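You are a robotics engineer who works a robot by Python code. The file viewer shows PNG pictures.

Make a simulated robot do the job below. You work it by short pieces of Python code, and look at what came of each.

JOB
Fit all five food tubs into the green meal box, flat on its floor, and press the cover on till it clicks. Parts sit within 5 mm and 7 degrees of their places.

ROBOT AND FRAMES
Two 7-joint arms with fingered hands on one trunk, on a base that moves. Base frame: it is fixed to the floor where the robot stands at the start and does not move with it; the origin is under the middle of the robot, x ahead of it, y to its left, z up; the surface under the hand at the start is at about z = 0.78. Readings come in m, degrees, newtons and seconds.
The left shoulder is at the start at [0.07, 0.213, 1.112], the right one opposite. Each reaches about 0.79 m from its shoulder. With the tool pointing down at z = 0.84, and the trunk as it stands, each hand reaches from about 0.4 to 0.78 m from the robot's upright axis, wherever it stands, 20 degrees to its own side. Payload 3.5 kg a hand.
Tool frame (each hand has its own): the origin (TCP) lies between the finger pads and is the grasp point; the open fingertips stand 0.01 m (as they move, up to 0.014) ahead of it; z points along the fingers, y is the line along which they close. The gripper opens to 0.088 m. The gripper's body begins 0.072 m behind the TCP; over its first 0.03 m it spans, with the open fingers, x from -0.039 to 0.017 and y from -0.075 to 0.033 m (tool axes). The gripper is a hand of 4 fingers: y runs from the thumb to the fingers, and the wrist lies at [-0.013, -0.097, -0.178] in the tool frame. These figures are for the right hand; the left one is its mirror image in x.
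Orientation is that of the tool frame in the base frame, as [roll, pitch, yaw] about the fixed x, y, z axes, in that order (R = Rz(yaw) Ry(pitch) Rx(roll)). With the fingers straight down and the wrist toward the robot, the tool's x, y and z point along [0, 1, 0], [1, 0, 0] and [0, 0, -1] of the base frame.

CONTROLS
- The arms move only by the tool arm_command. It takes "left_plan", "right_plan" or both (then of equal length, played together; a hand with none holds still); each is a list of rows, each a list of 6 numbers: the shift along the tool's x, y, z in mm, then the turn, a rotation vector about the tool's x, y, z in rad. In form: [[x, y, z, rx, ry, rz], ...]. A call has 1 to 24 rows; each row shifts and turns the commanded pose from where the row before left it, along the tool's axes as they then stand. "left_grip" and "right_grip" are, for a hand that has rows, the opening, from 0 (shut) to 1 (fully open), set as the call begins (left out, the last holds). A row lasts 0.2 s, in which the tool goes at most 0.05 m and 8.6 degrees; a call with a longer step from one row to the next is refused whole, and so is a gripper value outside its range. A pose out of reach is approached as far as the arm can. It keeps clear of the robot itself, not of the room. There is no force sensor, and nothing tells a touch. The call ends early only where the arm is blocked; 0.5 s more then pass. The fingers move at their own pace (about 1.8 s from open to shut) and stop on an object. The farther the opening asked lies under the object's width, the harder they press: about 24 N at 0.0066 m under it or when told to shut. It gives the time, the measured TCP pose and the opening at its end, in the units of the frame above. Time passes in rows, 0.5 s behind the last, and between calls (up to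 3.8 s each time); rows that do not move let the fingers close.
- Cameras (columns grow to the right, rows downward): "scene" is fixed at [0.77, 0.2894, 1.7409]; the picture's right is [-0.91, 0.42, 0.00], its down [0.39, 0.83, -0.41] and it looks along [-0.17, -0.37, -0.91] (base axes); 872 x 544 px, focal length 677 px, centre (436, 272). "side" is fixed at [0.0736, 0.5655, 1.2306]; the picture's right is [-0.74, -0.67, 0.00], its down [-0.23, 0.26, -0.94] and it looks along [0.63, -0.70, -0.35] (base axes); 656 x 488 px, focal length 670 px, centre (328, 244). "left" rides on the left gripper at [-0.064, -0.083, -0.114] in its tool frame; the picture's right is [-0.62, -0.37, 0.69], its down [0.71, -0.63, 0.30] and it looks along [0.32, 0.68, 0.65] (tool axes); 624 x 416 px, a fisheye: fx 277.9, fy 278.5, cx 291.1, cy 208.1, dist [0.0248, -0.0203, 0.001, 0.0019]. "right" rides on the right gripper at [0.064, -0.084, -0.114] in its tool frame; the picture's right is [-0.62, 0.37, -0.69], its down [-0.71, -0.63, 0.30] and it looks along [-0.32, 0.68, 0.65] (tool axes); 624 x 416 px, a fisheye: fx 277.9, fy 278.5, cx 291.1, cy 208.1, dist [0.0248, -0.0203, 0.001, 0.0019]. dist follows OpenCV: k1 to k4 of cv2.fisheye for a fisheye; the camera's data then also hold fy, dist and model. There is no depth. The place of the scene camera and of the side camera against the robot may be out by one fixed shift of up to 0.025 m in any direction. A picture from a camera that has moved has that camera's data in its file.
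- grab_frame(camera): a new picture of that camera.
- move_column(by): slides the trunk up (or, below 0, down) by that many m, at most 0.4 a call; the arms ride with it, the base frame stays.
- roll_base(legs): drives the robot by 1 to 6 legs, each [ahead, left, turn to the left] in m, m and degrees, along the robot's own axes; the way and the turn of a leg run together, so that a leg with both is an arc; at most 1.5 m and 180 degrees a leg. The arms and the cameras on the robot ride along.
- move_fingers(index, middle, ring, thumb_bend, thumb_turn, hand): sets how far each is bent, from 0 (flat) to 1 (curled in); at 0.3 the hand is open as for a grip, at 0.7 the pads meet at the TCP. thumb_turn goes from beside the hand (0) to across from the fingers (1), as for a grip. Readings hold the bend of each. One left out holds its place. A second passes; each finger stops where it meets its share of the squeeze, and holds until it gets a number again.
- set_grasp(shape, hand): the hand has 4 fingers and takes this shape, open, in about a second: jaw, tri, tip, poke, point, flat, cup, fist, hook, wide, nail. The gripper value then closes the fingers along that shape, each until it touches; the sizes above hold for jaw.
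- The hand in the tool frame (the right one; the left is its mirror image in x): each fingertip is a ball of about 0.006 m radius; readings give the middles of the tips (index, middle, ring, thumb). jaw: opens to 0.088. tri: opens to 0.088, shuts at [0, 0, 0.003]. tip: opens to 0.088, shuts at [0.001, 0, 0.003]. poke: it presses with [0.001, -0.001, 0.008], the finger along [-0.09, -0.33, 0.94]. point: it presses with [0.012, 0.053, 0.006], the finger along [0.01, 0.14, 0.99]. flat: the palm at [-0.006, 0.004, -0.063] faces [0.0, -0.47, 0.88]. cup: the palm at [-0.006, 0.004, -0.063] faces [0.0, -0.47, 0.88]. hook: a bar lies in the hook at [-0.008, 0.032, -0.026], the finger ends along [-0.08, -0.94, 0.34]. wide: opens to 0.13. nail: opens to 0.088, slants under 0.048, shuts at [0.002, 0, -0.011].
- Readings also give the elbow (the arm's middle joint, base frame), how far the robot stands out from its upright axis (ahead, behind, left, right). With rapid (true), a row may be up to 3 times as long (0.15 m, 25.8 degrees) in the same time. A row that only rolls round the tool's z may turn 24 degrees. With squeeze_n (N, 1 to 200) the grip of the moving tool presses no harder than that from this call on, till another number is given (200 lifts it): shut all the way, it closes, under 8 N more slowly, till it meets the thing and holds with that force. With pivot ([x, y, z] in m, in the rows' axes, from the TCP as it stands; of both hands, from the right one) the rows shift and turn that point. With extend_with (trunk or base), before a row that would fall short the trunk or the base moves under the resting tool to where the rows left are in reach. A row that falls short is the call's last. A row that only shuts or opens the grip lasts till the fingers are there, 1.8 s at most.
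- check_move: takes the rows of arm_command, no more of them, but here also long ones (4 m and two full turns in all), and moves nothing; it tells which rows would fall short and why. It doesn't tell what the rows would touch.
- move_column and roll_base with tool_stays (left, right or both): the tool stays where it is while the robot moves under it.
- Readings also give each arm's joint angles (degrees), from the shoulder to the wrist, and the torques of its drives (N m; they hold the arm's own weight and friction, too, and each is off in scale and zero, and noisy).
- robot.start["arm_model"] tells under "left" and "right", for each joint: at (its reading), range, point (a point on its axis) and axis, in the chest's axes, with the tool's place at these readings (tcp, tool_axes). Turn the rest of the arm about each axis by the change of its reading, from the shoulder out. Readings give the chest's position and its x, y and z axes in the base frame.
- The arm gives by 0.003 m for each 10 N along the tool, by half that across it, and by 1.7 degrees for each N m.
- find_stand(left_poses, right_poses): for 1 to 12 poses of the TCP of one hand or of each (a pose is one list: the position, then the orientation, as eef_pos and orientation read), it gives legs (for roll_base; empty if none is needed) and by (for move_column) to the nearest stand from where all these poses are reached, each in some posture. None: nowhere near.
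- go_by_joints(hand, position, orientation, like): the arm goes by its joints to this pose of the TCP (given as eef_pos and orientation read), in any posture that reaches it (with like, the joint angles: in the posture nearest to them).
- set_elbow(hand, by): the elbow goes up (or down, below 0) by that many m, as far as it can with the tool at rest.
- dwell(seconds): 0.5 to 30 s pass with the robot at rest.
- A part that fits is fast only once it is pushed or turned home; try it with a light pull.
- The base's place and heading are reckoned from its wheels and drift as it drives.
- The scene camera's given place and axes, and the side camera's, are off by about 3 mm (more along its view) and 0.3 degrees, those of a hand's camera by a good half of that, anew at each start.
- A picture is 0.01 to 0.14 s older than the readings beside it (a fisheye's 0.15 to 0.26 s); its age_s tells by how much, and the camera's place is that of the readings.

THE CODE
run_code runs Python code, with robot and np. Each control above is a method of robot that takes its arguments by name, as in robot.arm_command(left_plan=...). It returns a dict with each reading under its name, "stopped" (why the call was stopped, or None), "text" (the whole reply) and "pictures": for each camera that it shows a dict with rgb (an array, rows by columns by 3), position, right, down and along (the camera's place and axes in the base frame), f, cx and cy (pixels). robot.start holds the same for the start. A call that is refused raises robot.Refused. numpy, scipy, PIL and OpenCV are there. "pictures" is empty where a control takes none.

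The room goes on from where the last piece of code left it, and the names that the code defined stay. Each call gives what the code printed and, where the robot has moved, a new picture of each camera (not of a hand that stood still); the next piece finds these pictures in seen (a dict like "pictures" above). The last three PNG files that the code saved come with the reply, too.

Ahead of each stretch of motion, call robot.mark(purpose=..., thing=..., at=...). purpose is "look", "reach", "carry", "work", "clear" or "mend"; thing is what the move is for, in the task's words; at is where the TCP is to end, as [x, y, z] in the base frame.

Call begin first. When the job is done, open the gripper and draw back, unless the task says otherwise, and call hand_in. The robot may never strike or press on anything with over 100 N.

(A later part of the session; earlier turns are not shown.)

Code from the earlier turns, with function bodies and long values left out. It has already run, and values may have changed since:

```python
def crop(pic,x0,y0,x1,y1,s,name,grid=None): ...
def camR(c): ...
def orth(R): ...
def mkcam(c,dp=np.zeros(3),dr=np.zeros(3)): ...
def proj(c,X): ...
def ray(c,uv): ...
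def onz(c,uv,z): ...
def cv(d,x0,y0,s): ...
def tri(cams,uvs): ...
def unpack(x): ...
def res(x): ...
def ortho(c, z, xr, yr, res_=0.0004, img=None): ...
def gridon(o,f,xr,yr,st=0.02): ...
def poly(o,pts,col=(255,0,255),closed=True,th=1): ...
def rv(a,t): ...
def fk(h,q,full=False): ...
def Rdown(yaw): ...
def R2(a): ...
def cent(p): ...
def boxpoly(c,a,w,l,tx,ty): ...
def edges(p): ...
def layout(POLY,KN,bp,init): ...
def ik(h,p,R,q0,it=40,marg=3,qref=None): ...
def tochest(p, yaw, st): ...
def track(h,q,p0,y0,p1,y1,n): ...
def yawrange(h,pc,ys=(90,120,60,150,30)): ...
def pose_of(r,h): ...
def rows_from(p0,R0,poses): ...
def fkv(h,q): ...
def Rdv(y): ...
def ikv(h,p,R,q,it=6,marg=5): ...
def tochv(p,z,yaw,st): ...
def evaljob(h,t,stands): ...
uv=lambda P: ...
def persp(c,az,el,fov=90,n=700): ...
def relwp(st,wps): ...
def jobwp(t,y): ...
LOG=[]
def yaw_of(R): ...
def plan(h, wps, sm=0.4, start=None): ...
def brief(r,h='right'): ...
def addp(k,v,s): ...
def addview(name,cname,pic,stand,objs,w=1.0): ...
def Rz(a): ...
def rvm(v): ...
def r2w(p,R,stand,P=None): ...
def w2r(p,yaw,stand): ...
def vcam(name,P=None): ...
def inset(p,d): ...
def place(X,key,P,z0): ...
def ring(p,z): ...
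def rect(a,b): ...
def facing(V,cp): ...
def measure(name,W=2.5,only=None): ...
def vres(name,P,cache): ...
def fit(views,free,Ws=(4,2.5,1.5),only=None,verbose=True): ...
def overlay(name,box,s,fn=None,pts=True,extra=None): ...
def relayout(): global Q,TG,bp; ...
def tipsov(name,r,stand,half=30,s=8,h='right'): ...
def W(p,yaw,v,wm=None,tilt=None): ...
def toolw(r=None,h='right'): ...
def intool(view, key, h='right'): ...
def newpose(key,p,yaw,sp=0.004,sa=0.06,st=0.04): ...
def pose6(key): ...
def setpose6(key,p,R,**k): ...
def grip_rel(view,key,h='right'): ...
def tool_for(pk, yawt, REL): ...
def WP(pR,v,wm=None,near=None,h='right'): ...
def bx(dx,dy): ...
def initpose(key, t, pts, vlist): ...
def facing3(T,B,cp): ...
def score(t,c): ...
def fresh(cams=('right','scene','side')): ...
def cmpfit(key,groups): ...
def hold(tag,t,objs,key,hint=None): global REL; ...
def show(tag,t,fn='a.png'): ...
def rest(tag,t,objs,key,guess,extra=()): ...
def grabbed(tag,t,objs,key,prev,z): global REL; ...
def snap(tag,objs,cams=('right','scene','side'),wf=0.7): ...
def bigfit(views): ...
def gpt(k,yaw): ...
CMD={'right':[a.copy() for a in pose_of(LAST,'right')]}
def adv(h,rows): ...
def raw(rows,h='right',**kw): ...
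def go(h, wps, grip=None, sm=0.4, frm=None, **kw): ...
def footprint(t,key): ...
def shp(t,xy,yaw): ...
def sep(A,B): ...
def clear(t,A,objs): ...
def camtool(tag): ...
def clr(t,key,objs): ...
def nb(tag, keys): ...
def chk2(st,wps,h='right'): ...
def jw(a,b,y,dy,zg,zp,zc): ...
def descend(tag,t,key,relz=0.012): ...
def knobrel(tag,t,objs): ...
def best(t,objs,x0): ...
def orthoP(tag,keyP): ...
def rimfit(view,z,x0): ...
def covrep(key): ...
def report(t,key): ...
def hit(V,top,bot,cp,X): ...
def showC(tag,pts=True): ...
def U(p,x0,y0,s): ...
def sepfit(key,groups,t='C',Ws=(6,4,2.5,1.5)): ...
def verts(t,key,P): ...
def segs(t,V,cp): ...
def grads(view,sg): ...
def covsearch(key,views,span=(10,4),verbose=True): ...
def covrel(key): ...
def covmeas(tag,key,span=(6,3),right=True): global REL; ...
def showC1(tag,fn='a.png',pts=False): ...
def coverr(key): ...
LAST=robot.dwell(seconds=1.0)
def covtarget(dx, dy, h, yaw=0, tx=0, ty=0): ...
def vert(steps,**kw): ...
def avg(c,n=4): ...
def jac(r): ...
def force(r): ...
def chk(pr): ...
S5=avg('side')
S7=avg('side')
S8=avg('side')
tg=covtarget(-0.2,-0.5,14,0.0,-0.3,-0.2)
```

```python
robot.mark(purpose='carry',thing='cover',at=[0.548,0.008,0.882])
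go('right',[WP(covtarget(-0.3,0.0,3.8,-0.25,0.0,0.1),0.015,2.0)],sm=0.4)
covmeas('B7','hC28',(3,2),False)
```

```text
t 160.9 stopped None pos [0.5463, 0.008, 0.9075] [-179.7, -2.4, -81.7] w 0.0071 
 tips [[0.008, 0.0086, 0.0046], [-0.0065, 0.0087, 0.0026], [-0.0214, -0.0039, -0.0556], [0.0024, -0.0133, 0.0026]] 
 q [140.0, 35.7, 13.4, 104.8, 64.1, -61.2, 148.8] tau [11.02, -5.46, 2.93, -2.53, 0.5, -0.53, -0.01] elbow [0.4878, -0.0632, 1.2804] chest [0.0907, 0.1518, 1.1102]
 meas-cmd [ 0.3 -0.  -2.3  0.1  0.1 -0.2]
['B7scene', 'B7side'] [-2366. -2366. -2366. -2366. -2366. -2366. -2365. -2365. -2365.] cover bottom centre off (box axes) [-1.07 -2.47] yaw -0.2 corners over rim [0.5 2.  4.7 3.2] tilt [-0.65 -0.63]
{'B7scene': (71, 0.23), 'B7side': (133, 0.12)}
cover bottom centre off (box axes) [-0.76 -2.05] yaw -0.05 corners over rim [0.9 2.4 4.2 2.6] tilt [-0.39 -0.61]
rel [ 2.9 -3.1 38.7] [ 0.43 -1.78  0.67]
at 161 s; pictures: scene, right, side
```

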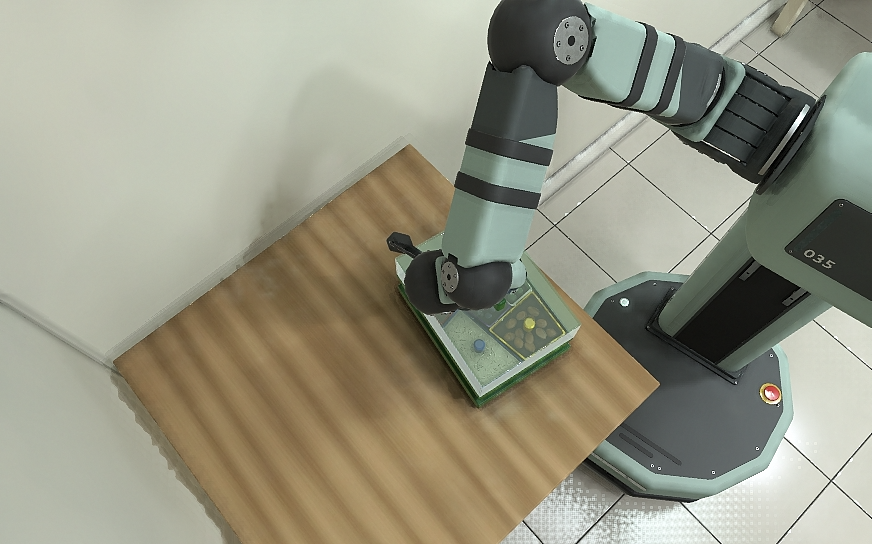

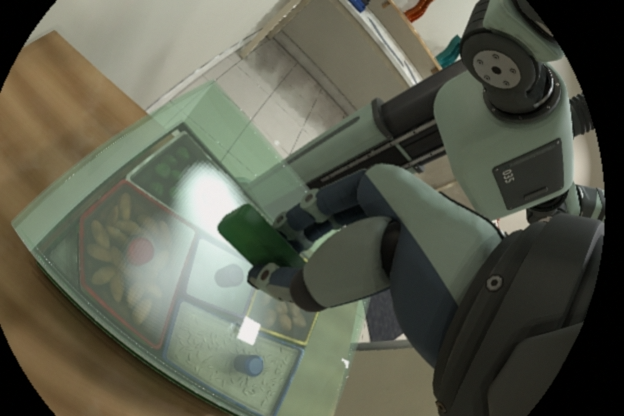

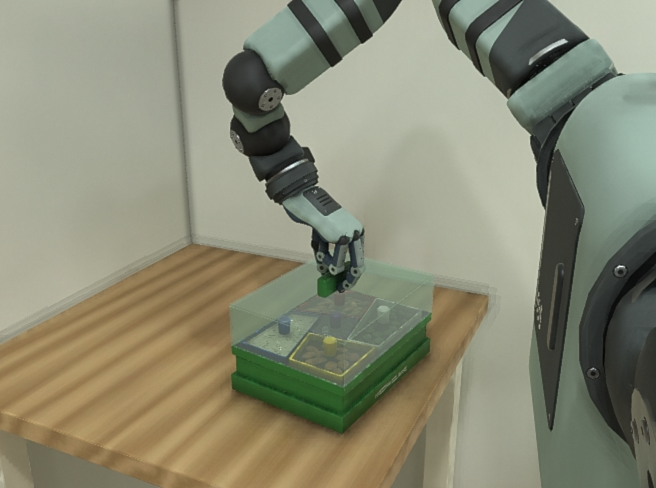

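```python
go('right',[WP(covtarget(-0.45,-0.55,2.8,-0.05,-0.39,-0.5),0.005,1.5),WP(covtarget(-0.45,-0.55,-6,-0.05,-0.3,-0.4),0.012,1.5)],sm=0.3)
covmeas('B8','hC29',(2,1.5),False);force(LAST)
```

```text
t 162.8 stopped None pos [0.5469, 0.0096, 0.9054] [-179.6, -2.1, -81.8] w 0.0086 
 tips [[0.0066, 0.0081, 0.0023], [-0.0067, 0.0075, 0.0029], [-0.0214, -0.0039, -0.0556], [0.0012, -0.0137, 0.0025]] 
 q [139.0, 35.8, 13.8, 104.2, 63.7, -61.1, 149.2] tau [7.21, -3.86, 2.96, -1.28, -1.32, 0.16, -0.29] elbow [0.4886, -0.0603, 1.2771] chest [0.0894, 0.1512, 1.111]
 meas-cmd [ 0.6  0.3  4.1  0.2 -0.1 -0.3]
['B8scene', 'B8side'] [-2430. -2430. -2430. -2430. -2429. -2429. -2429. -2429. -2428.] cover bottom centre off (box axes) [-0.38 -0.68] yaw 0.84 corners over rim [-0.3  0.9  2.1  0.9] tilt [-0.24 -0.47]
{'B8scene': (72, 0.22), 'B8side': (123, 0.12)}
cover bottom centre off (box axes) [-0.31 -0.67] yaw 0.93 corners over rim [0.3 0.6 1.8 1.5] tilt [-0.31 -0.15]
rel [ 3.3 -3.  38.1] [-0.1  -1.62 -0.42]
F(3d) [ -0.8   5.  -12.3] Fz only -10.0
at 163 s; pictures: scene, side
```

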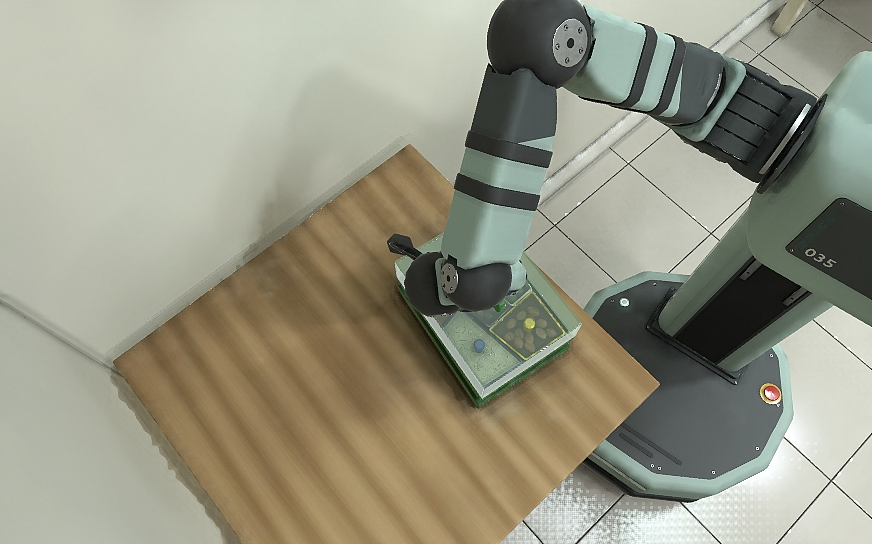

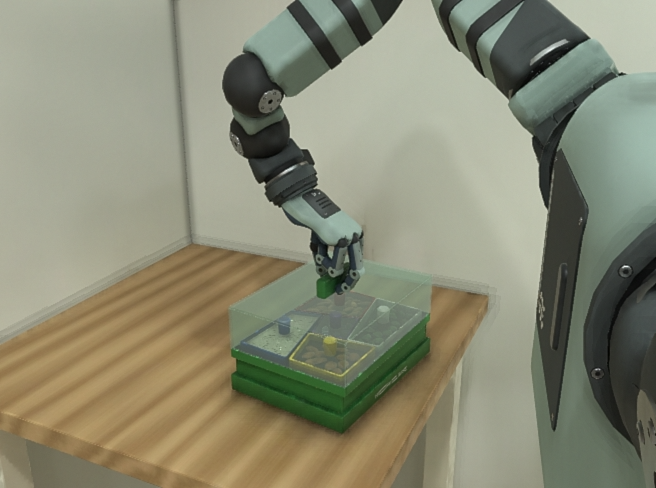

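```python
def wrows(steps,**kw):
    # steps: [dx,dy,dz (mm, world), yaw deg (world z)]
    R=CMD['right'][1].copy();rows=[]
    for s in steps:
        rv=R.T@np.array([0,0,np.radians(s[3])]);rows.append(list(R.T@np.array(s[:3],float))+list(rv));R=R@rvm(rv)
    r=raw(rows,**kw);force(r);return r
wrows([[0,0,3.5,0],[0,0,2.5,-0.2],[0,0,1.0,-0.3],[0,0,0,0],[0,0,-1,0],[0,0,-1.5,0],[0,0,-1.5,0],[0,0,-1.5,0]])
covmeas('B9','hC30',(2,1.5),False)
```

```text
t 164.9 stopped None pos [0.5477, 0.0109, 0.902] [-179.9, -1.9, -82.2] w 0.0083 
 tips [[0.0072, 0.0091, 0.0038], [-0.0075, 0.0086, 0.0028], [-0.0214, -0.0039, -0.0556], [0.0018, -0.0131, 0.0029]] 
 q [138.8, 36.3, 13.9, 104.3, 63.4, -60.8, 149.6] tau [11.63, -4.58, 2.76, -2.54, 0.47, -0.42, -0.02] elbow [0.4935, -0.0612, 1.2741] chest [0.0907, 0.1506, 1.1103]
 meas-cmd [ 1.4  1.6 -0.8  0.4  0.2 -0.2]
F(3d) [ 0.8 -0.   4.2] Fz only 4.7
['B9scene', 'B9side'] [-2415. -2414. -2414. -2414. -2414. -2414. -2414. -2414. -2414.] cover bottom centre off (box axes) [ 0.25 -0.26] yaw -0.21 corners over rim [-5.8 -3.2 -0.2 -2.8] tilt [-0.68 -1.03]
{'B9scene': (64, 0.2), 'B9side': (122, 0.1)}
cover bottom centre off (box axes) [ 0.58 -0.03] yaw -0.17 corners over rim [-5.5 -2.6 -0.6 -3.6] tilt [-0.37 -1.12]
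rel [ 3.8 -2.5 38.7] [ 1.15 -1.23  0.29]
at 165 s; pictures: scene, right, side
```

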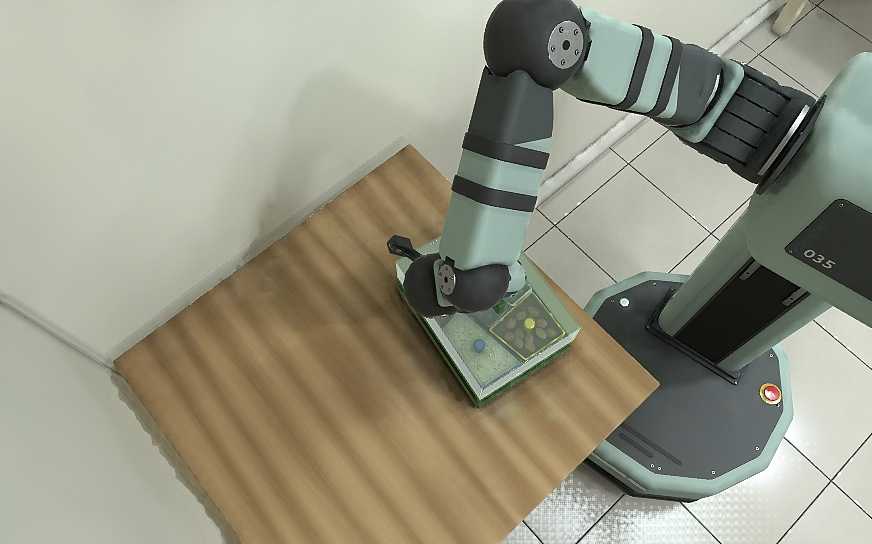

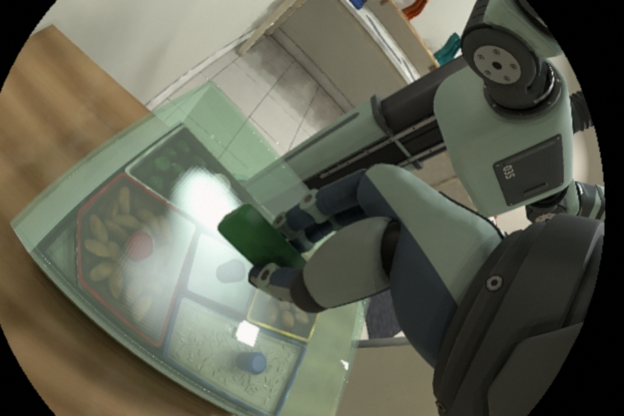

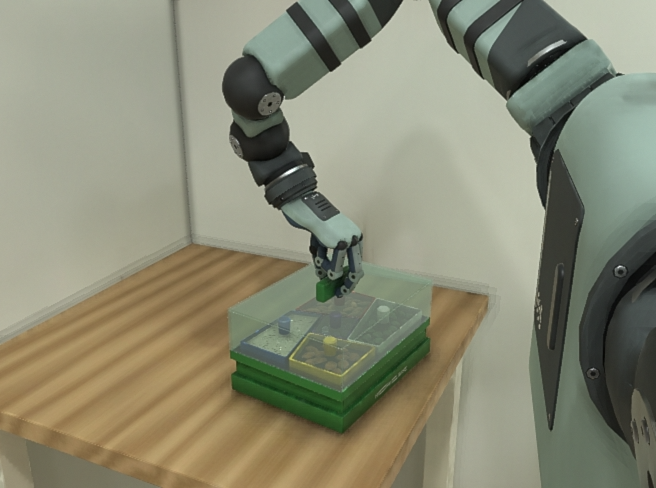

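```python
robot.mark(purpose='work',thing='cover',at=[0.548,0.008,0.881])
go('right',[WP(covtarget(0.0,-0.4,-10,0.0,-0.35,-0.6),0.02,2),WP(covtarget(-0.1,-0.4,-20.8,0.0,-0.33,-0.5),0.02,2)],sm=0.4)
force(LAST);print(CMD['right'][0])
covmeas('C1','hC31',(1.5,1.5),False)
S9=avg('side');crop(S9.astype(np.uint8),220,260,445,440,6,'a.png',20);
```

```text
t 166.4 stopped None pos [0.5469, 0.0093, 0.8835] [-180.0, -2.0, -82.0] w 0.0077 
 tips [[0.008, 0.008, 0.0041], [-0.0075, 0.0086, 0.0028], [-0.0214, -0.0039, -0.0556], [0.0013, -0.0124, 0.0019]] 
 q [136.0, 37.2, 14.6, 103.9, 61.8, -58.7, 150.8] tau [11.63, -4.11, 2.98, -2.27, 0.46, -0.52, 0.02] elbow [0.4996, -0.0645, 1.262] chest [0.0907, 0.1506, 1.1103]
 meas-cmd [ 0.4  0.7 -1.6  0.2 -0.3 -0.1]
F(3d) [0.1 0.5 4. ] Fz only 4.3
[0.5465 0.0086 0.8851]
['C1scene', 'C1side'] [-2410. -2410. -2410. -2409. -2409. -2409. -2409. -2409. -2409.] cover bottom centre off (box axes) [-0.49 -0.77] yaw 0.07 corners over rim [-22.4 -21.1 -18.6 -19.9] tilt [-0.59 -0.57]
{'C1scene': (57, 0.22), 'C1side': (120, 0.1)}
cover bottom centre off (box axes) [-0.02 -0.55] yaw 0.08 corners over rim [-22.7 -20.6 -18.3 -20.4] tilt [-0.5  -0.83]
rel [ 2.8 -3.2 37.7] [ 0.94 -1.24  0.24]
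at 166 s; pictures: scene, right, side, a.png
```

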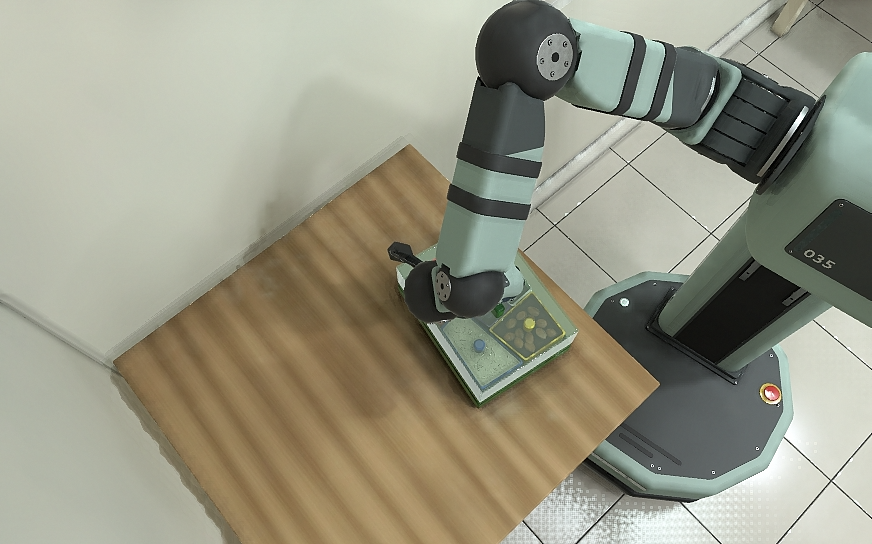

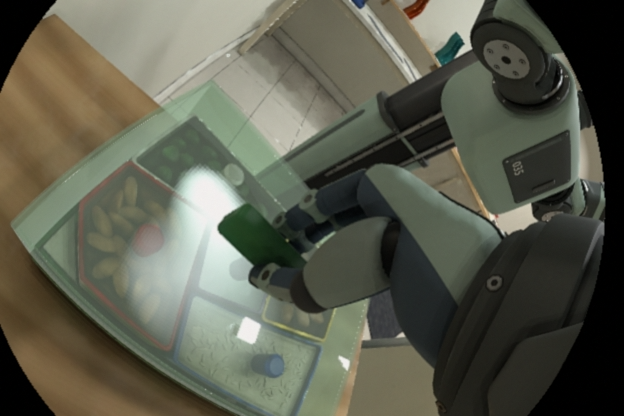

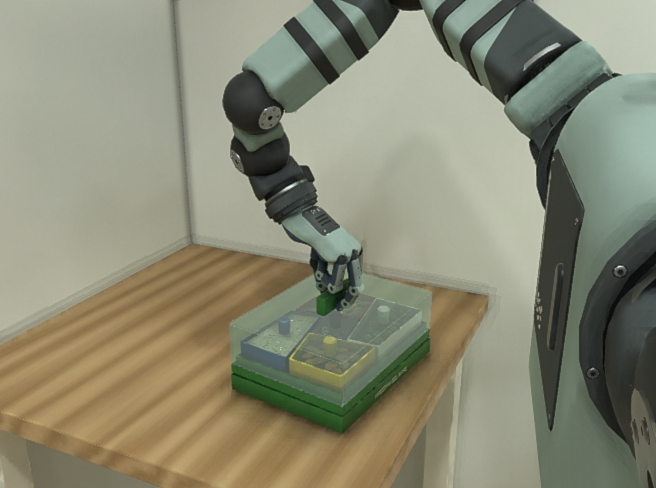

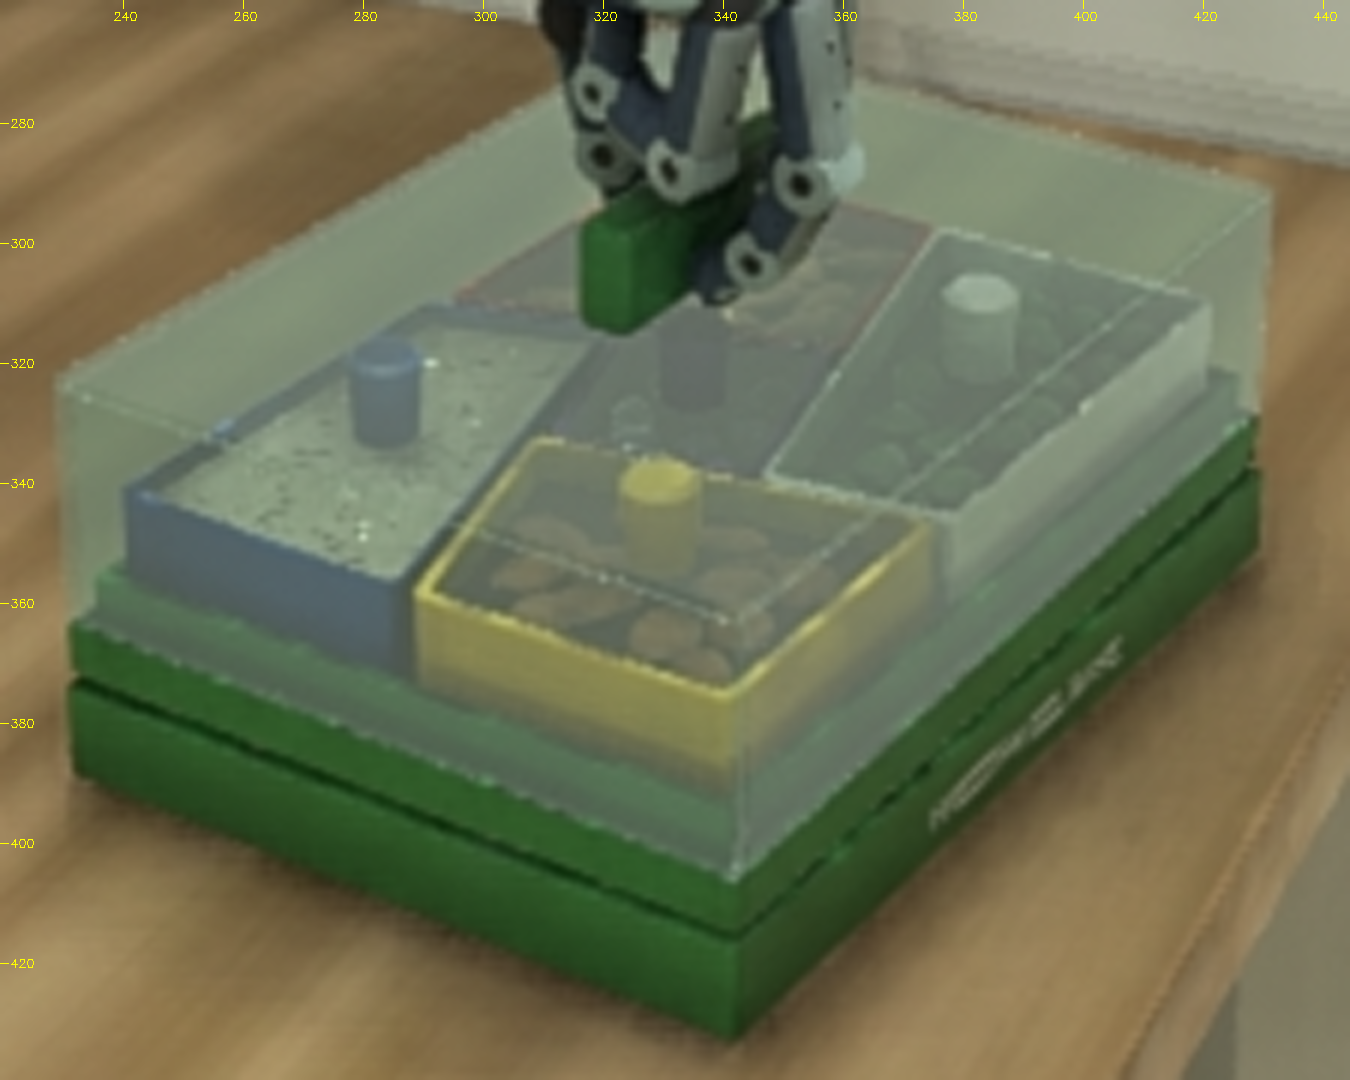

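```python
vert([-3,-4,-4,-4,-2,-1.3,0,0]);force(LAST);print(CMD['right'][0])
covmeas('C2','hC32',(1.5,1.5),False)
S10=avg('side',8);SC10=avg('scene',8);crop(S10.astype(np.uint8),220,260,445,440,6,'a.png',20)
d=np.abs(S10-S5).sum(2);crop(np.clip(np.dstack([d]*3)*3,0,255).astype(np.uint8),220,260,445,440,5,'b.png',20);
```

```text
t 168.3 stopped None pos [0.5466, 0.0092, 0.8796] [-179.7, -2.6, -82.3] w 0.0095 
 tips [[0.0083, 0.0068, 0.0027], [-0.0075, 0.0064, 0.0016], [-0.0214, -0.0039, -0.0556], [0.0015, -0.0146, 0.0022]] 
 q [134.6, 37.0, 14.9, 103.1, 61.6, -58.2, 151.1] tau [0.47, -1.02, 1.12, 0.3, -3.26, 1.38, -0.69] elbow [0.5018, -0.0602, 1.2579] chest [0.0864, 0.1532, 1.11]
 meas-cmd [ 0.1  0.6 12.8 -0.4 -0.7 -0.4]
[0.47, -1.02, 1.12, 0.3, -3.26, 1.38, -0.69] [[0.0083, 0.0068, 0.0027], [-0.0075, 0.0064, 0.0016], [-0.0214, -0.0039, -0.0556], [0.0015, -0.0146, 0.0022]] 0.0095 None
F(3d) [ -2.6   6.2 -37.7] Fz only -35.7
[0.5465 0.0086 0.8668]
['C2scene', 'C2side'] [-2364. -2364. -2364. -2364. -2364. -2364. -2364. -2364. -2364.] cover bottom centre off (box axes) [-0.8  -1.05] yaw 0.07 corners over rim [-23.2 -22.9 -21.6 -21.9] tilt [-0.34 -0.15]
{'C2scene': (57, 0.19), 'C2side': (118, 0.07)}
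cover bottom centre off (box axes) [-0.37 -0.93] yaw -0.01 corners over rim [-23.5 -22.9 -21.5 -22.2] tilt [-0.33 -0.27]
rel [ 2.9 -3.4 35.9] [ 0.11 -2.08  0.02]
at 168 s; pictures: scene, right, side, a.png, b.png
```

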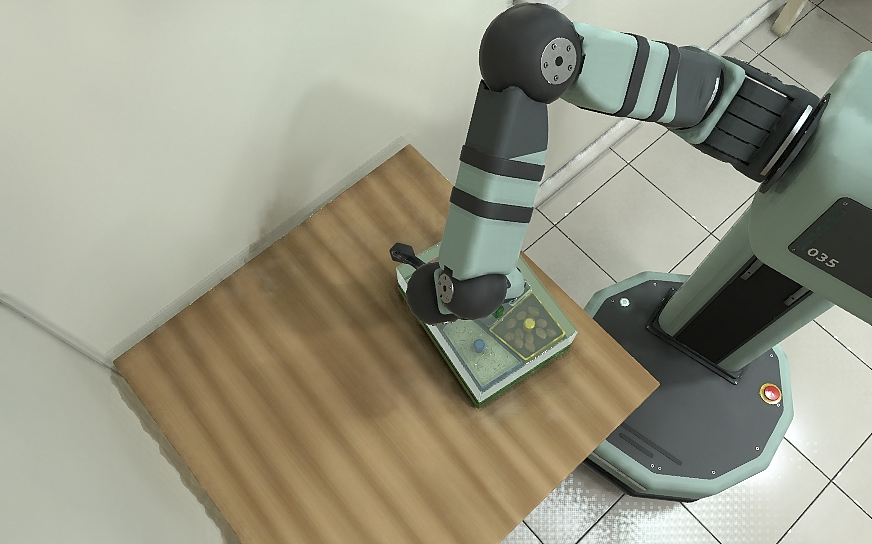

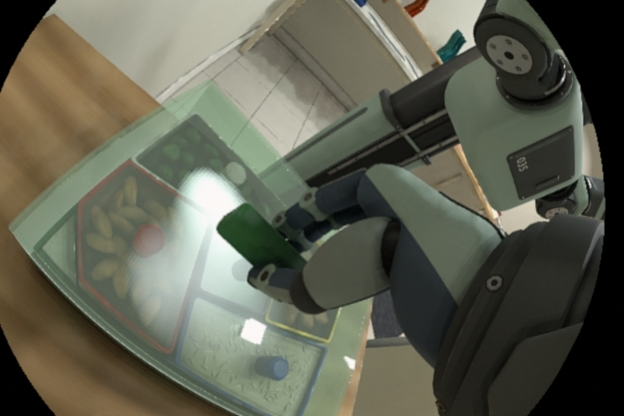

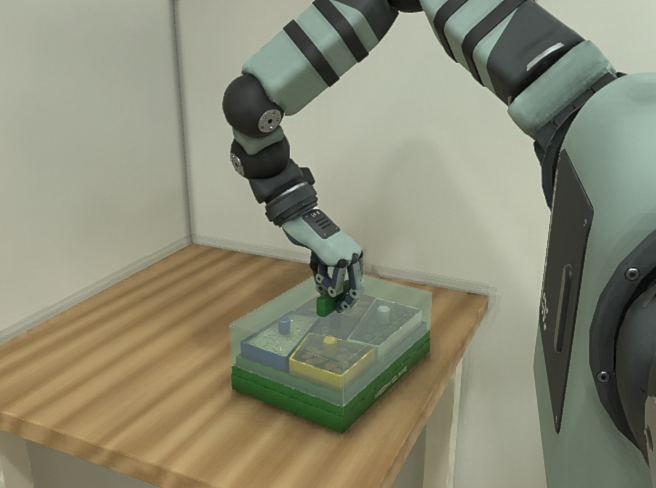

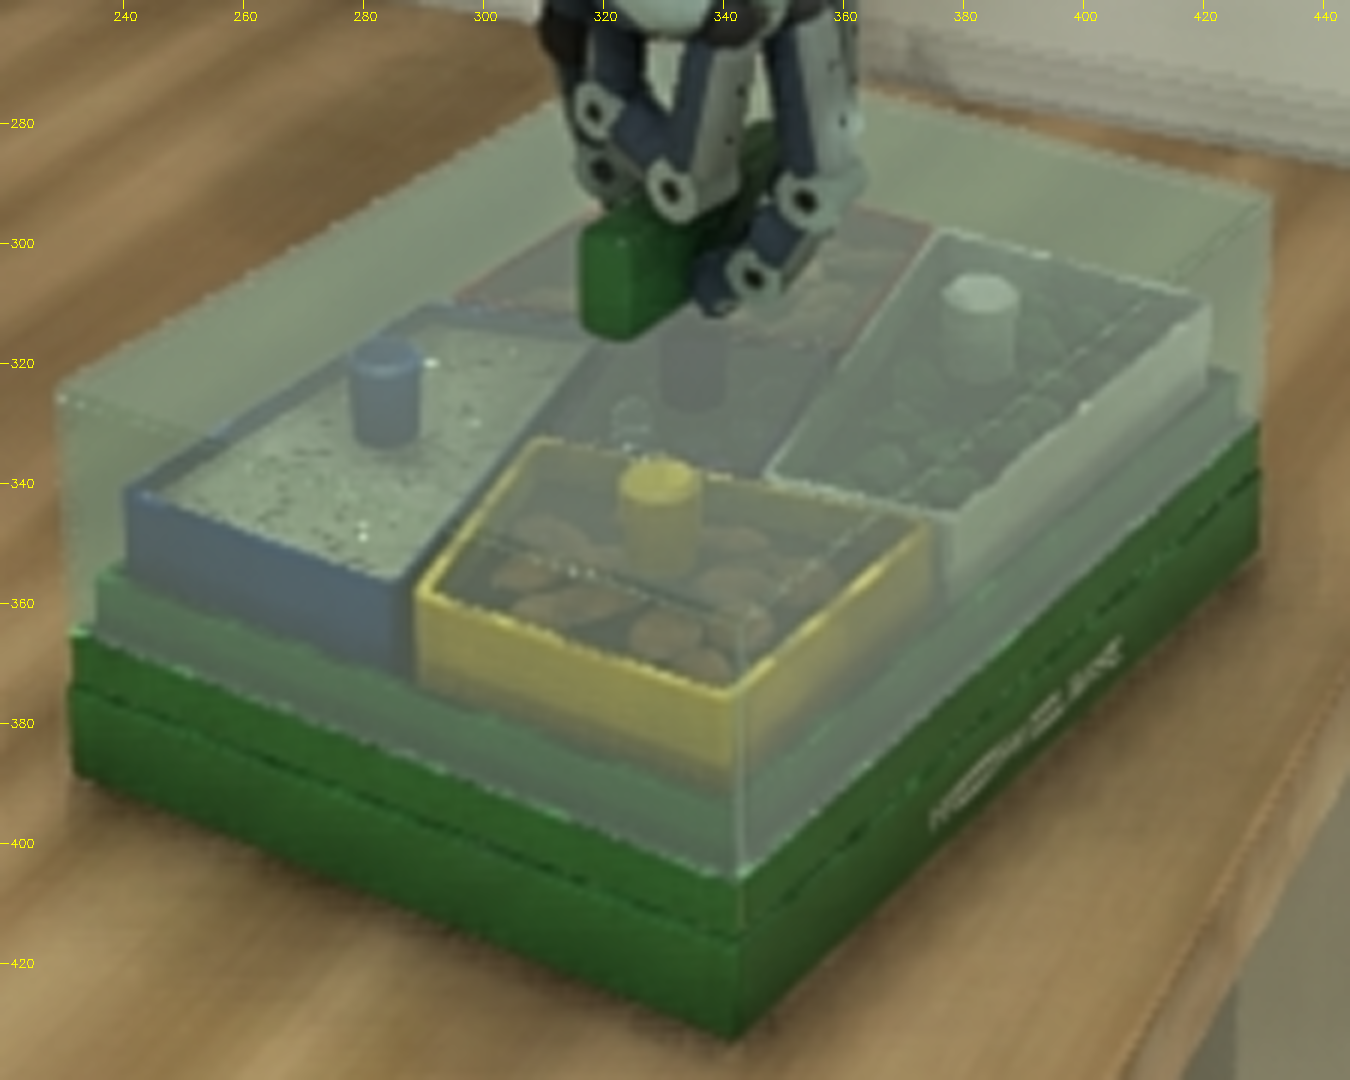

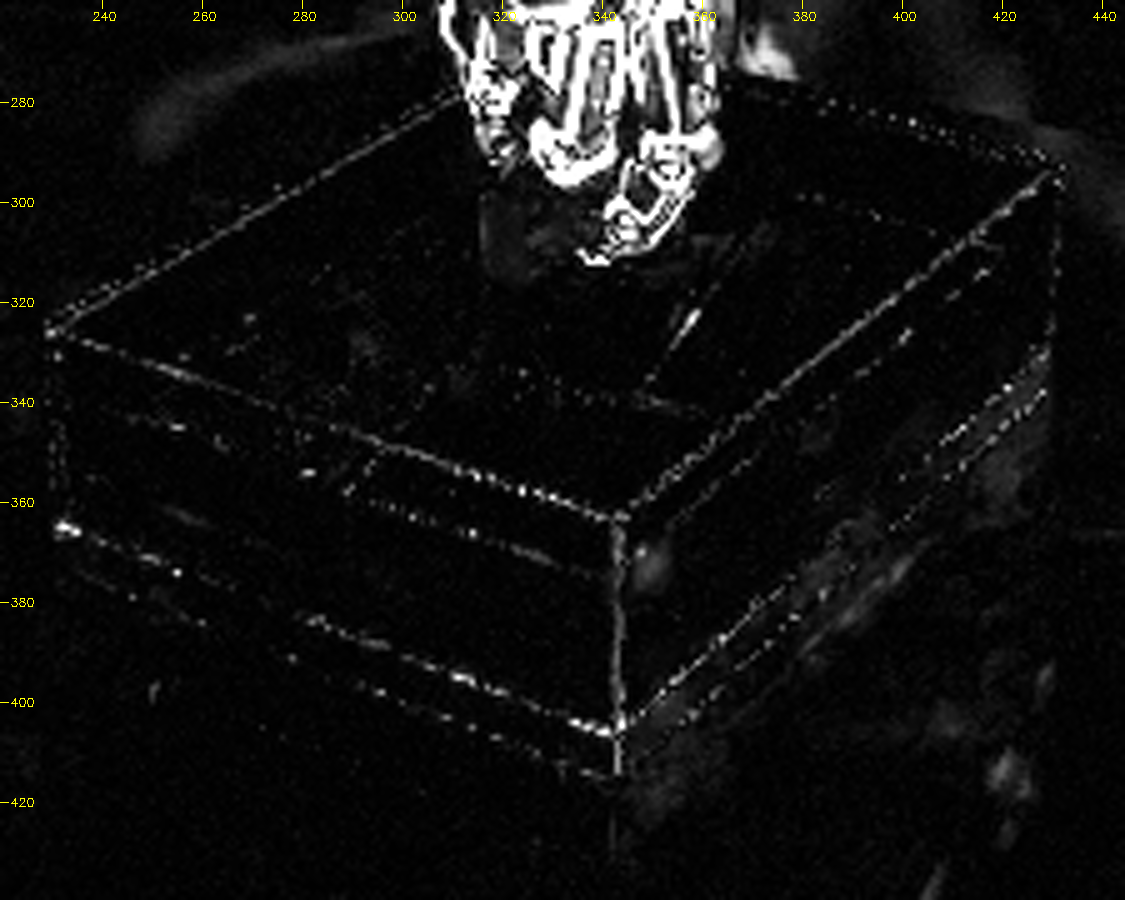

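```python
vert([5,5,4,2.5,1.0,0]);force(LAST);print(CMD['right'][0])
covmeas('C3','hC33',(1.5,1.5),False)
S11=avg('side',8);crop(S11.astype(np.uint8),220,260,445,440,6,'a.png',20)
d=np.abs(S11-S10).sum(2);crop(np.clip(np.dstack([d]*3)*3,0,255).astype(np.uint8),220,260,445,440,5,'b.png',20);
```

```text
t 170.0 stopped None pos [0.5482, 0.0096, 0.8837] [179.6, -1.9, -82.0] w 0.0066 
 tips [[0.0076, 0.0072, 0.0046], [-0.0084, 0.0085, 0.0028], [-0.0214, -0.0039, -0.0556], [0.0018, -0.014, 0.0027]] 
 q [135.7, 37.2, 14.5, 103.8, 61.8, -58.7, 150.5] tau [12.67, -4.64, 2.84, -1.7, 0.71, -0.77, -0.01] elbow [0.502, -0.0635, 1.2611] chest [0.0915, 0.1513, 1.1104]
 meas-cmd [ 1.7  1.  -0.6  0.2  0.1 -0.2]
[12.67, -4.64, 2.84, -1.7, 0.71, -0.77, -0.01] [[0.0076, 0.0072, 0.0046], [-0.0084, 0.0085, 0.0028], [-0.0214, -0.0039, -0.0556], [0.0018, -0.014, 0.0027]] 0.0066 None
F(3d) [-1.3 -0.4  8.7] Fz only 7.7
[0.5465 0.0086 0.8843]
['C3scene', 'C3side'] [-2344. -2344. -2343. -2343. -2343. -2343. -2343. -2211. -2209.] cover bottom centre off (box axes) [-0.76 -0.95] yaw 0.04 corners over rim [-23.2 -22.8 -21.3 -21.7] tilt [-0.37 -0.21]
{'C3scene': (57, 0.21), 'C3side': (118, 0.09)}
cover bottom centre off (box axes) [-0.3  -0.87] yaw 0.0 corners over rim [-23.6 -22.8 -21.2 -22. ] tilt [-0.38 -0.34]
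rel [ 3.3 -2.2 39.7] [ 0.87 -1.33  0.3 ]
at 170 s; pictures: scene, side, a.png, b.png
```

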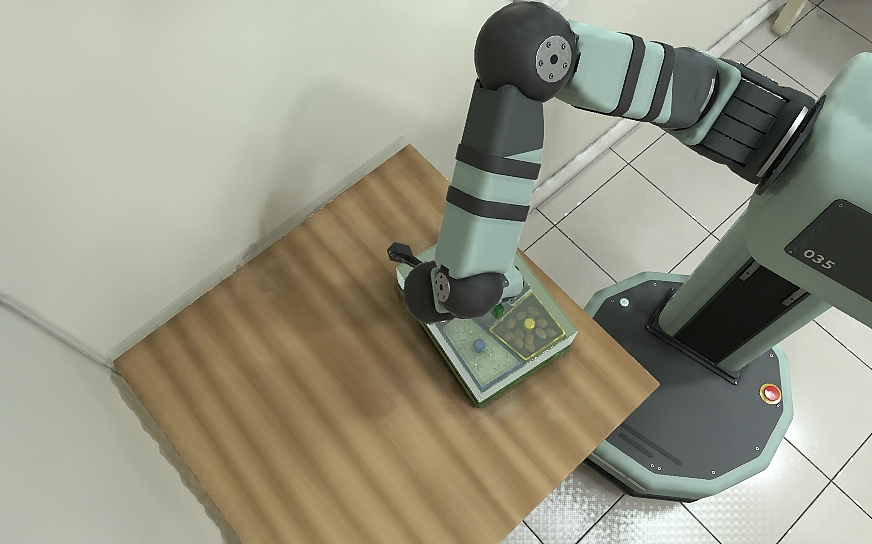

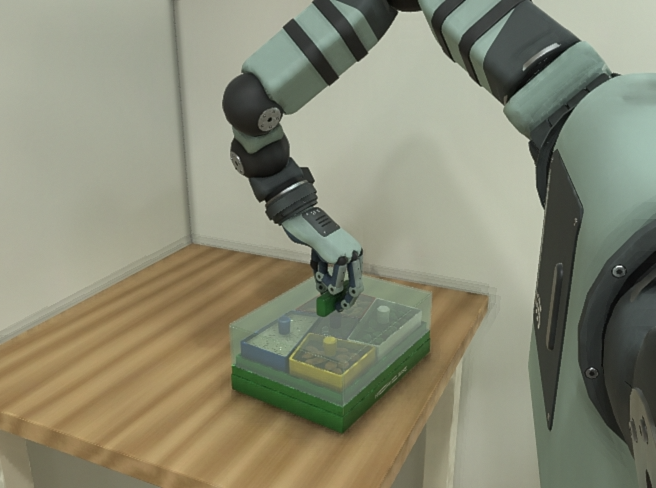

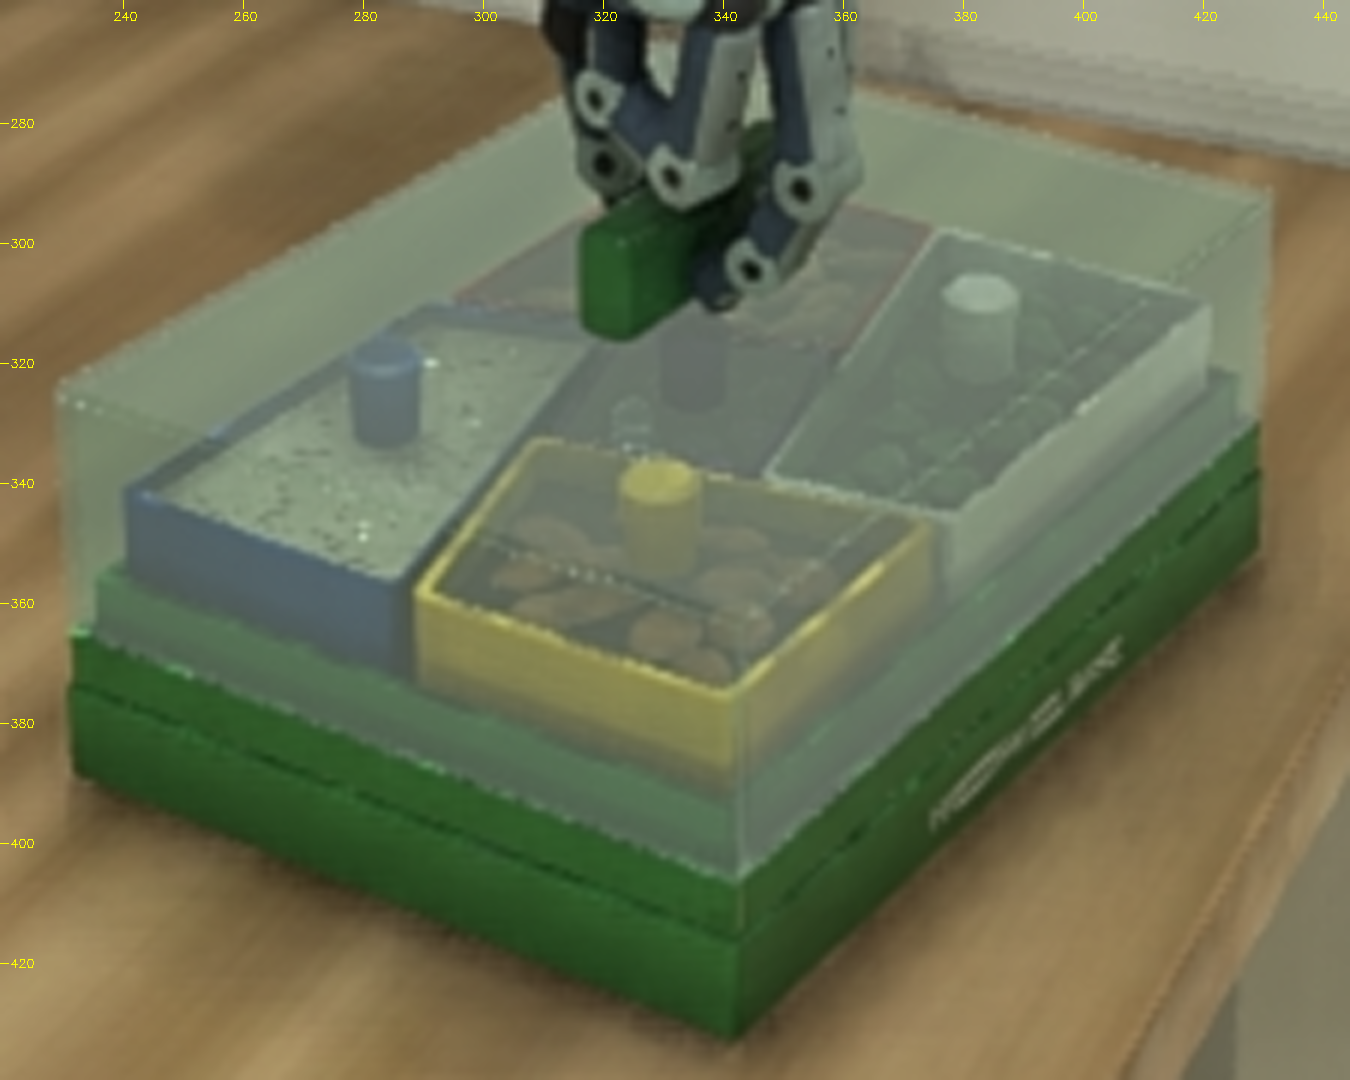

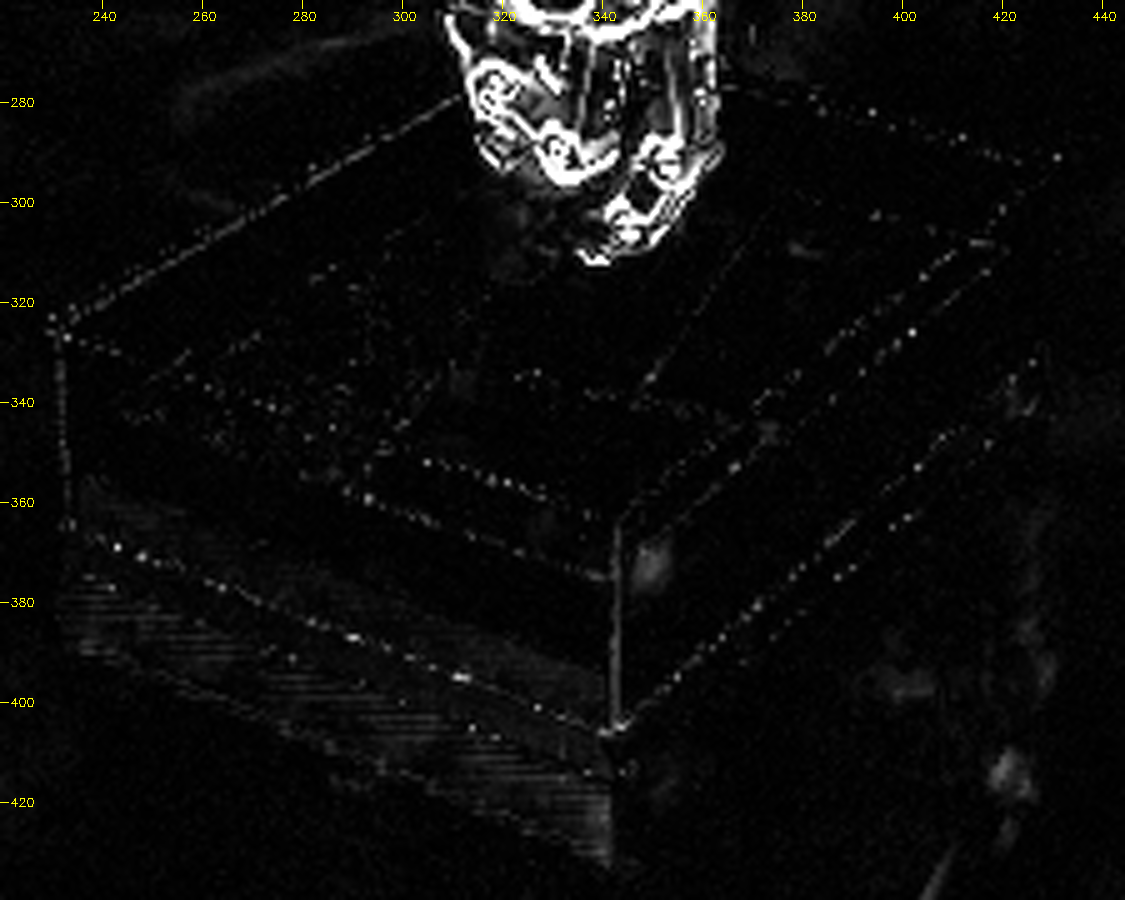

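```python
for i in range(4):
    r=robot.grab_frame(camera='side');print({k:r[k] for k in r if 'right_joint t' in k or k=='time' or k=='right_eef_pos'})
free=[r for r in LOG if r['time'] in (129.7,131.0,132.4,139.0,145.0,147.0,148.5,150.3,155.4,156.3,157.5,159.2,160.9,164.9,166.4)]
T=np.array([r['right_joint torques'] for r in free]);print(len(T),T.mean(0).round(2),T.std(0).round(2))
J,_=jac(LAST);sg=np.maximum(T.std(0),0.04);dt=np.array(LAST['right_joint torques'])-T.mean(0)
A=J/sg[:,None];F=np.linalg.lstsq(A,dt/sg,rcond=None)[0];print((dt/sg).round(1),F.round(1),np.sqrt(np.diag(np.linalg.inv(A.T@A))).round(2))
for r in free: print(r['time'],np.linalg.lstsq(A,(np.array(r['right_joint torques'])-T.mean(0))/sg,rcond=None)[0].round(1))
```

```text
{}
{}
{}
{}
15 [11.74 -4.74  2.86 -2.39  0.51 -0.48 -0.01] [0.37 0.49 0.23 0.25 0.05 0.06 0.04]
[ 2.5  0.2 -0.1  2.8  4.2 -4.6 -0. ] [-1.1 -0.1  1.9] [0.39 0.24 0.67]
129.7 [ 0.  -0.1  0.3]
131.0 [-0.5 -0.4 -0.4]
132.4 [-0.3 -0.2  0.1]
139.0 [ 0.2  0.1 -0.4]
145.0 [0.1 0.3 0.2]
147.0 [-0.1  0.  -0.3]
148.5 [-0.1  0.6  0.5]
150.3 [ 0.  -0.2 -0.4]
155.4 [0.8 0.  0.5]
156.3 [-0.1 -0.  -0. ]
157.5 [ 0.2 -0.1  0.6]
159.2 [ 0.2 -0.1  0.6]
160.9 [-0.3  0.1 -0.3]
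164.9 [ 0.2 -0.  -0.5]
166.4 [-0.3  0.2 -0.4]
at 170 s; pictures: none, as the robot has not moved
```

```python
def extra(r):
    J,_=jac(r);A=J/sg[:,None];print('extra force',np.linalg.lstsq(A,(np.array(r['right_joint torques'])-T.mean(0))/sg,rcond=None)[0].round(1))
vert([0.5,0.4]);extra(LAST);print(CMD['right'][0])
covmeas('C4','hC34',(1.5,1.5),False)
S12=avg('side',8);crop(S12.astype(np.uint8),220,260,445,440,6,'a.png',20)
d=np.abs(S12-S11).sum(2);crop(np.clip(np.dstack([d]*3)*3,0,255).astype(np.uint8),220,260,445,440,5,'b.png',20);
```

```text
t 170.9 stopped None pos [0.5486, 0.01, 0.8839] [179.6, -1.8, -82.0] w 0.0079 
 tips [[0.007, 0.0082, 0.004], [-0.0072, 0.0091, 0.0029], [-0.0214, -0.0039, -0.0531], [0.0018, -0.014, 0.0027]] 
 q [135.6, 37.1, 14.5, 103.7, 61.8, -58.9, 150.4] tau [12.2, -5.17, 3.28, -2.03, 0.65, -0.76, 0.0] elbow [0.5006, -0.0602, 1.2639] chest [0.0915, 0.1513, 1.1104]
 meas-cmd [ 2.1  1.4 -1.3  0.3  0.1 -0.2]
[12.2, -5.17, 3.28, -2.03, 0.65, -0.76, 0.0] [[0.007, 0.0082, 0.004], [-0.0072, 0.0091, 0.0029], [-0.0214, -0.0039, -0.0531], [0.0018, -0.014, 0.0027]] 0.0079 None
extra force [-0.7  0.2  2.1]
[0.5465 0.0086 0.8852]
['C4scene', 'C4side'] [-2348. -2347. -2346. -2346. -2346. -2346. -2346. -2346. -2346.] cover bottom centre off (box axes) [-0.65 -1.08] yaw -0.07 corners over rim [-23.6 -22.8 -20.5 -21.4] tilt [-0.55 -0.38]
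{'C4scene': (58, 0.18), 'C4side': (115, 0.08)}
cover bottom centre off (box axes) [-0.25 -1.01] yaw -0.06 corners over rim [-23.6 -22.9 -21.4 -22.1] tilt [-0.37 -0.29]
rel [ 3.9 -1.8 40. ] [ 0.82 -1.24  0.36]
at 171 s; pictures: scene, side, a.png, b.png
```

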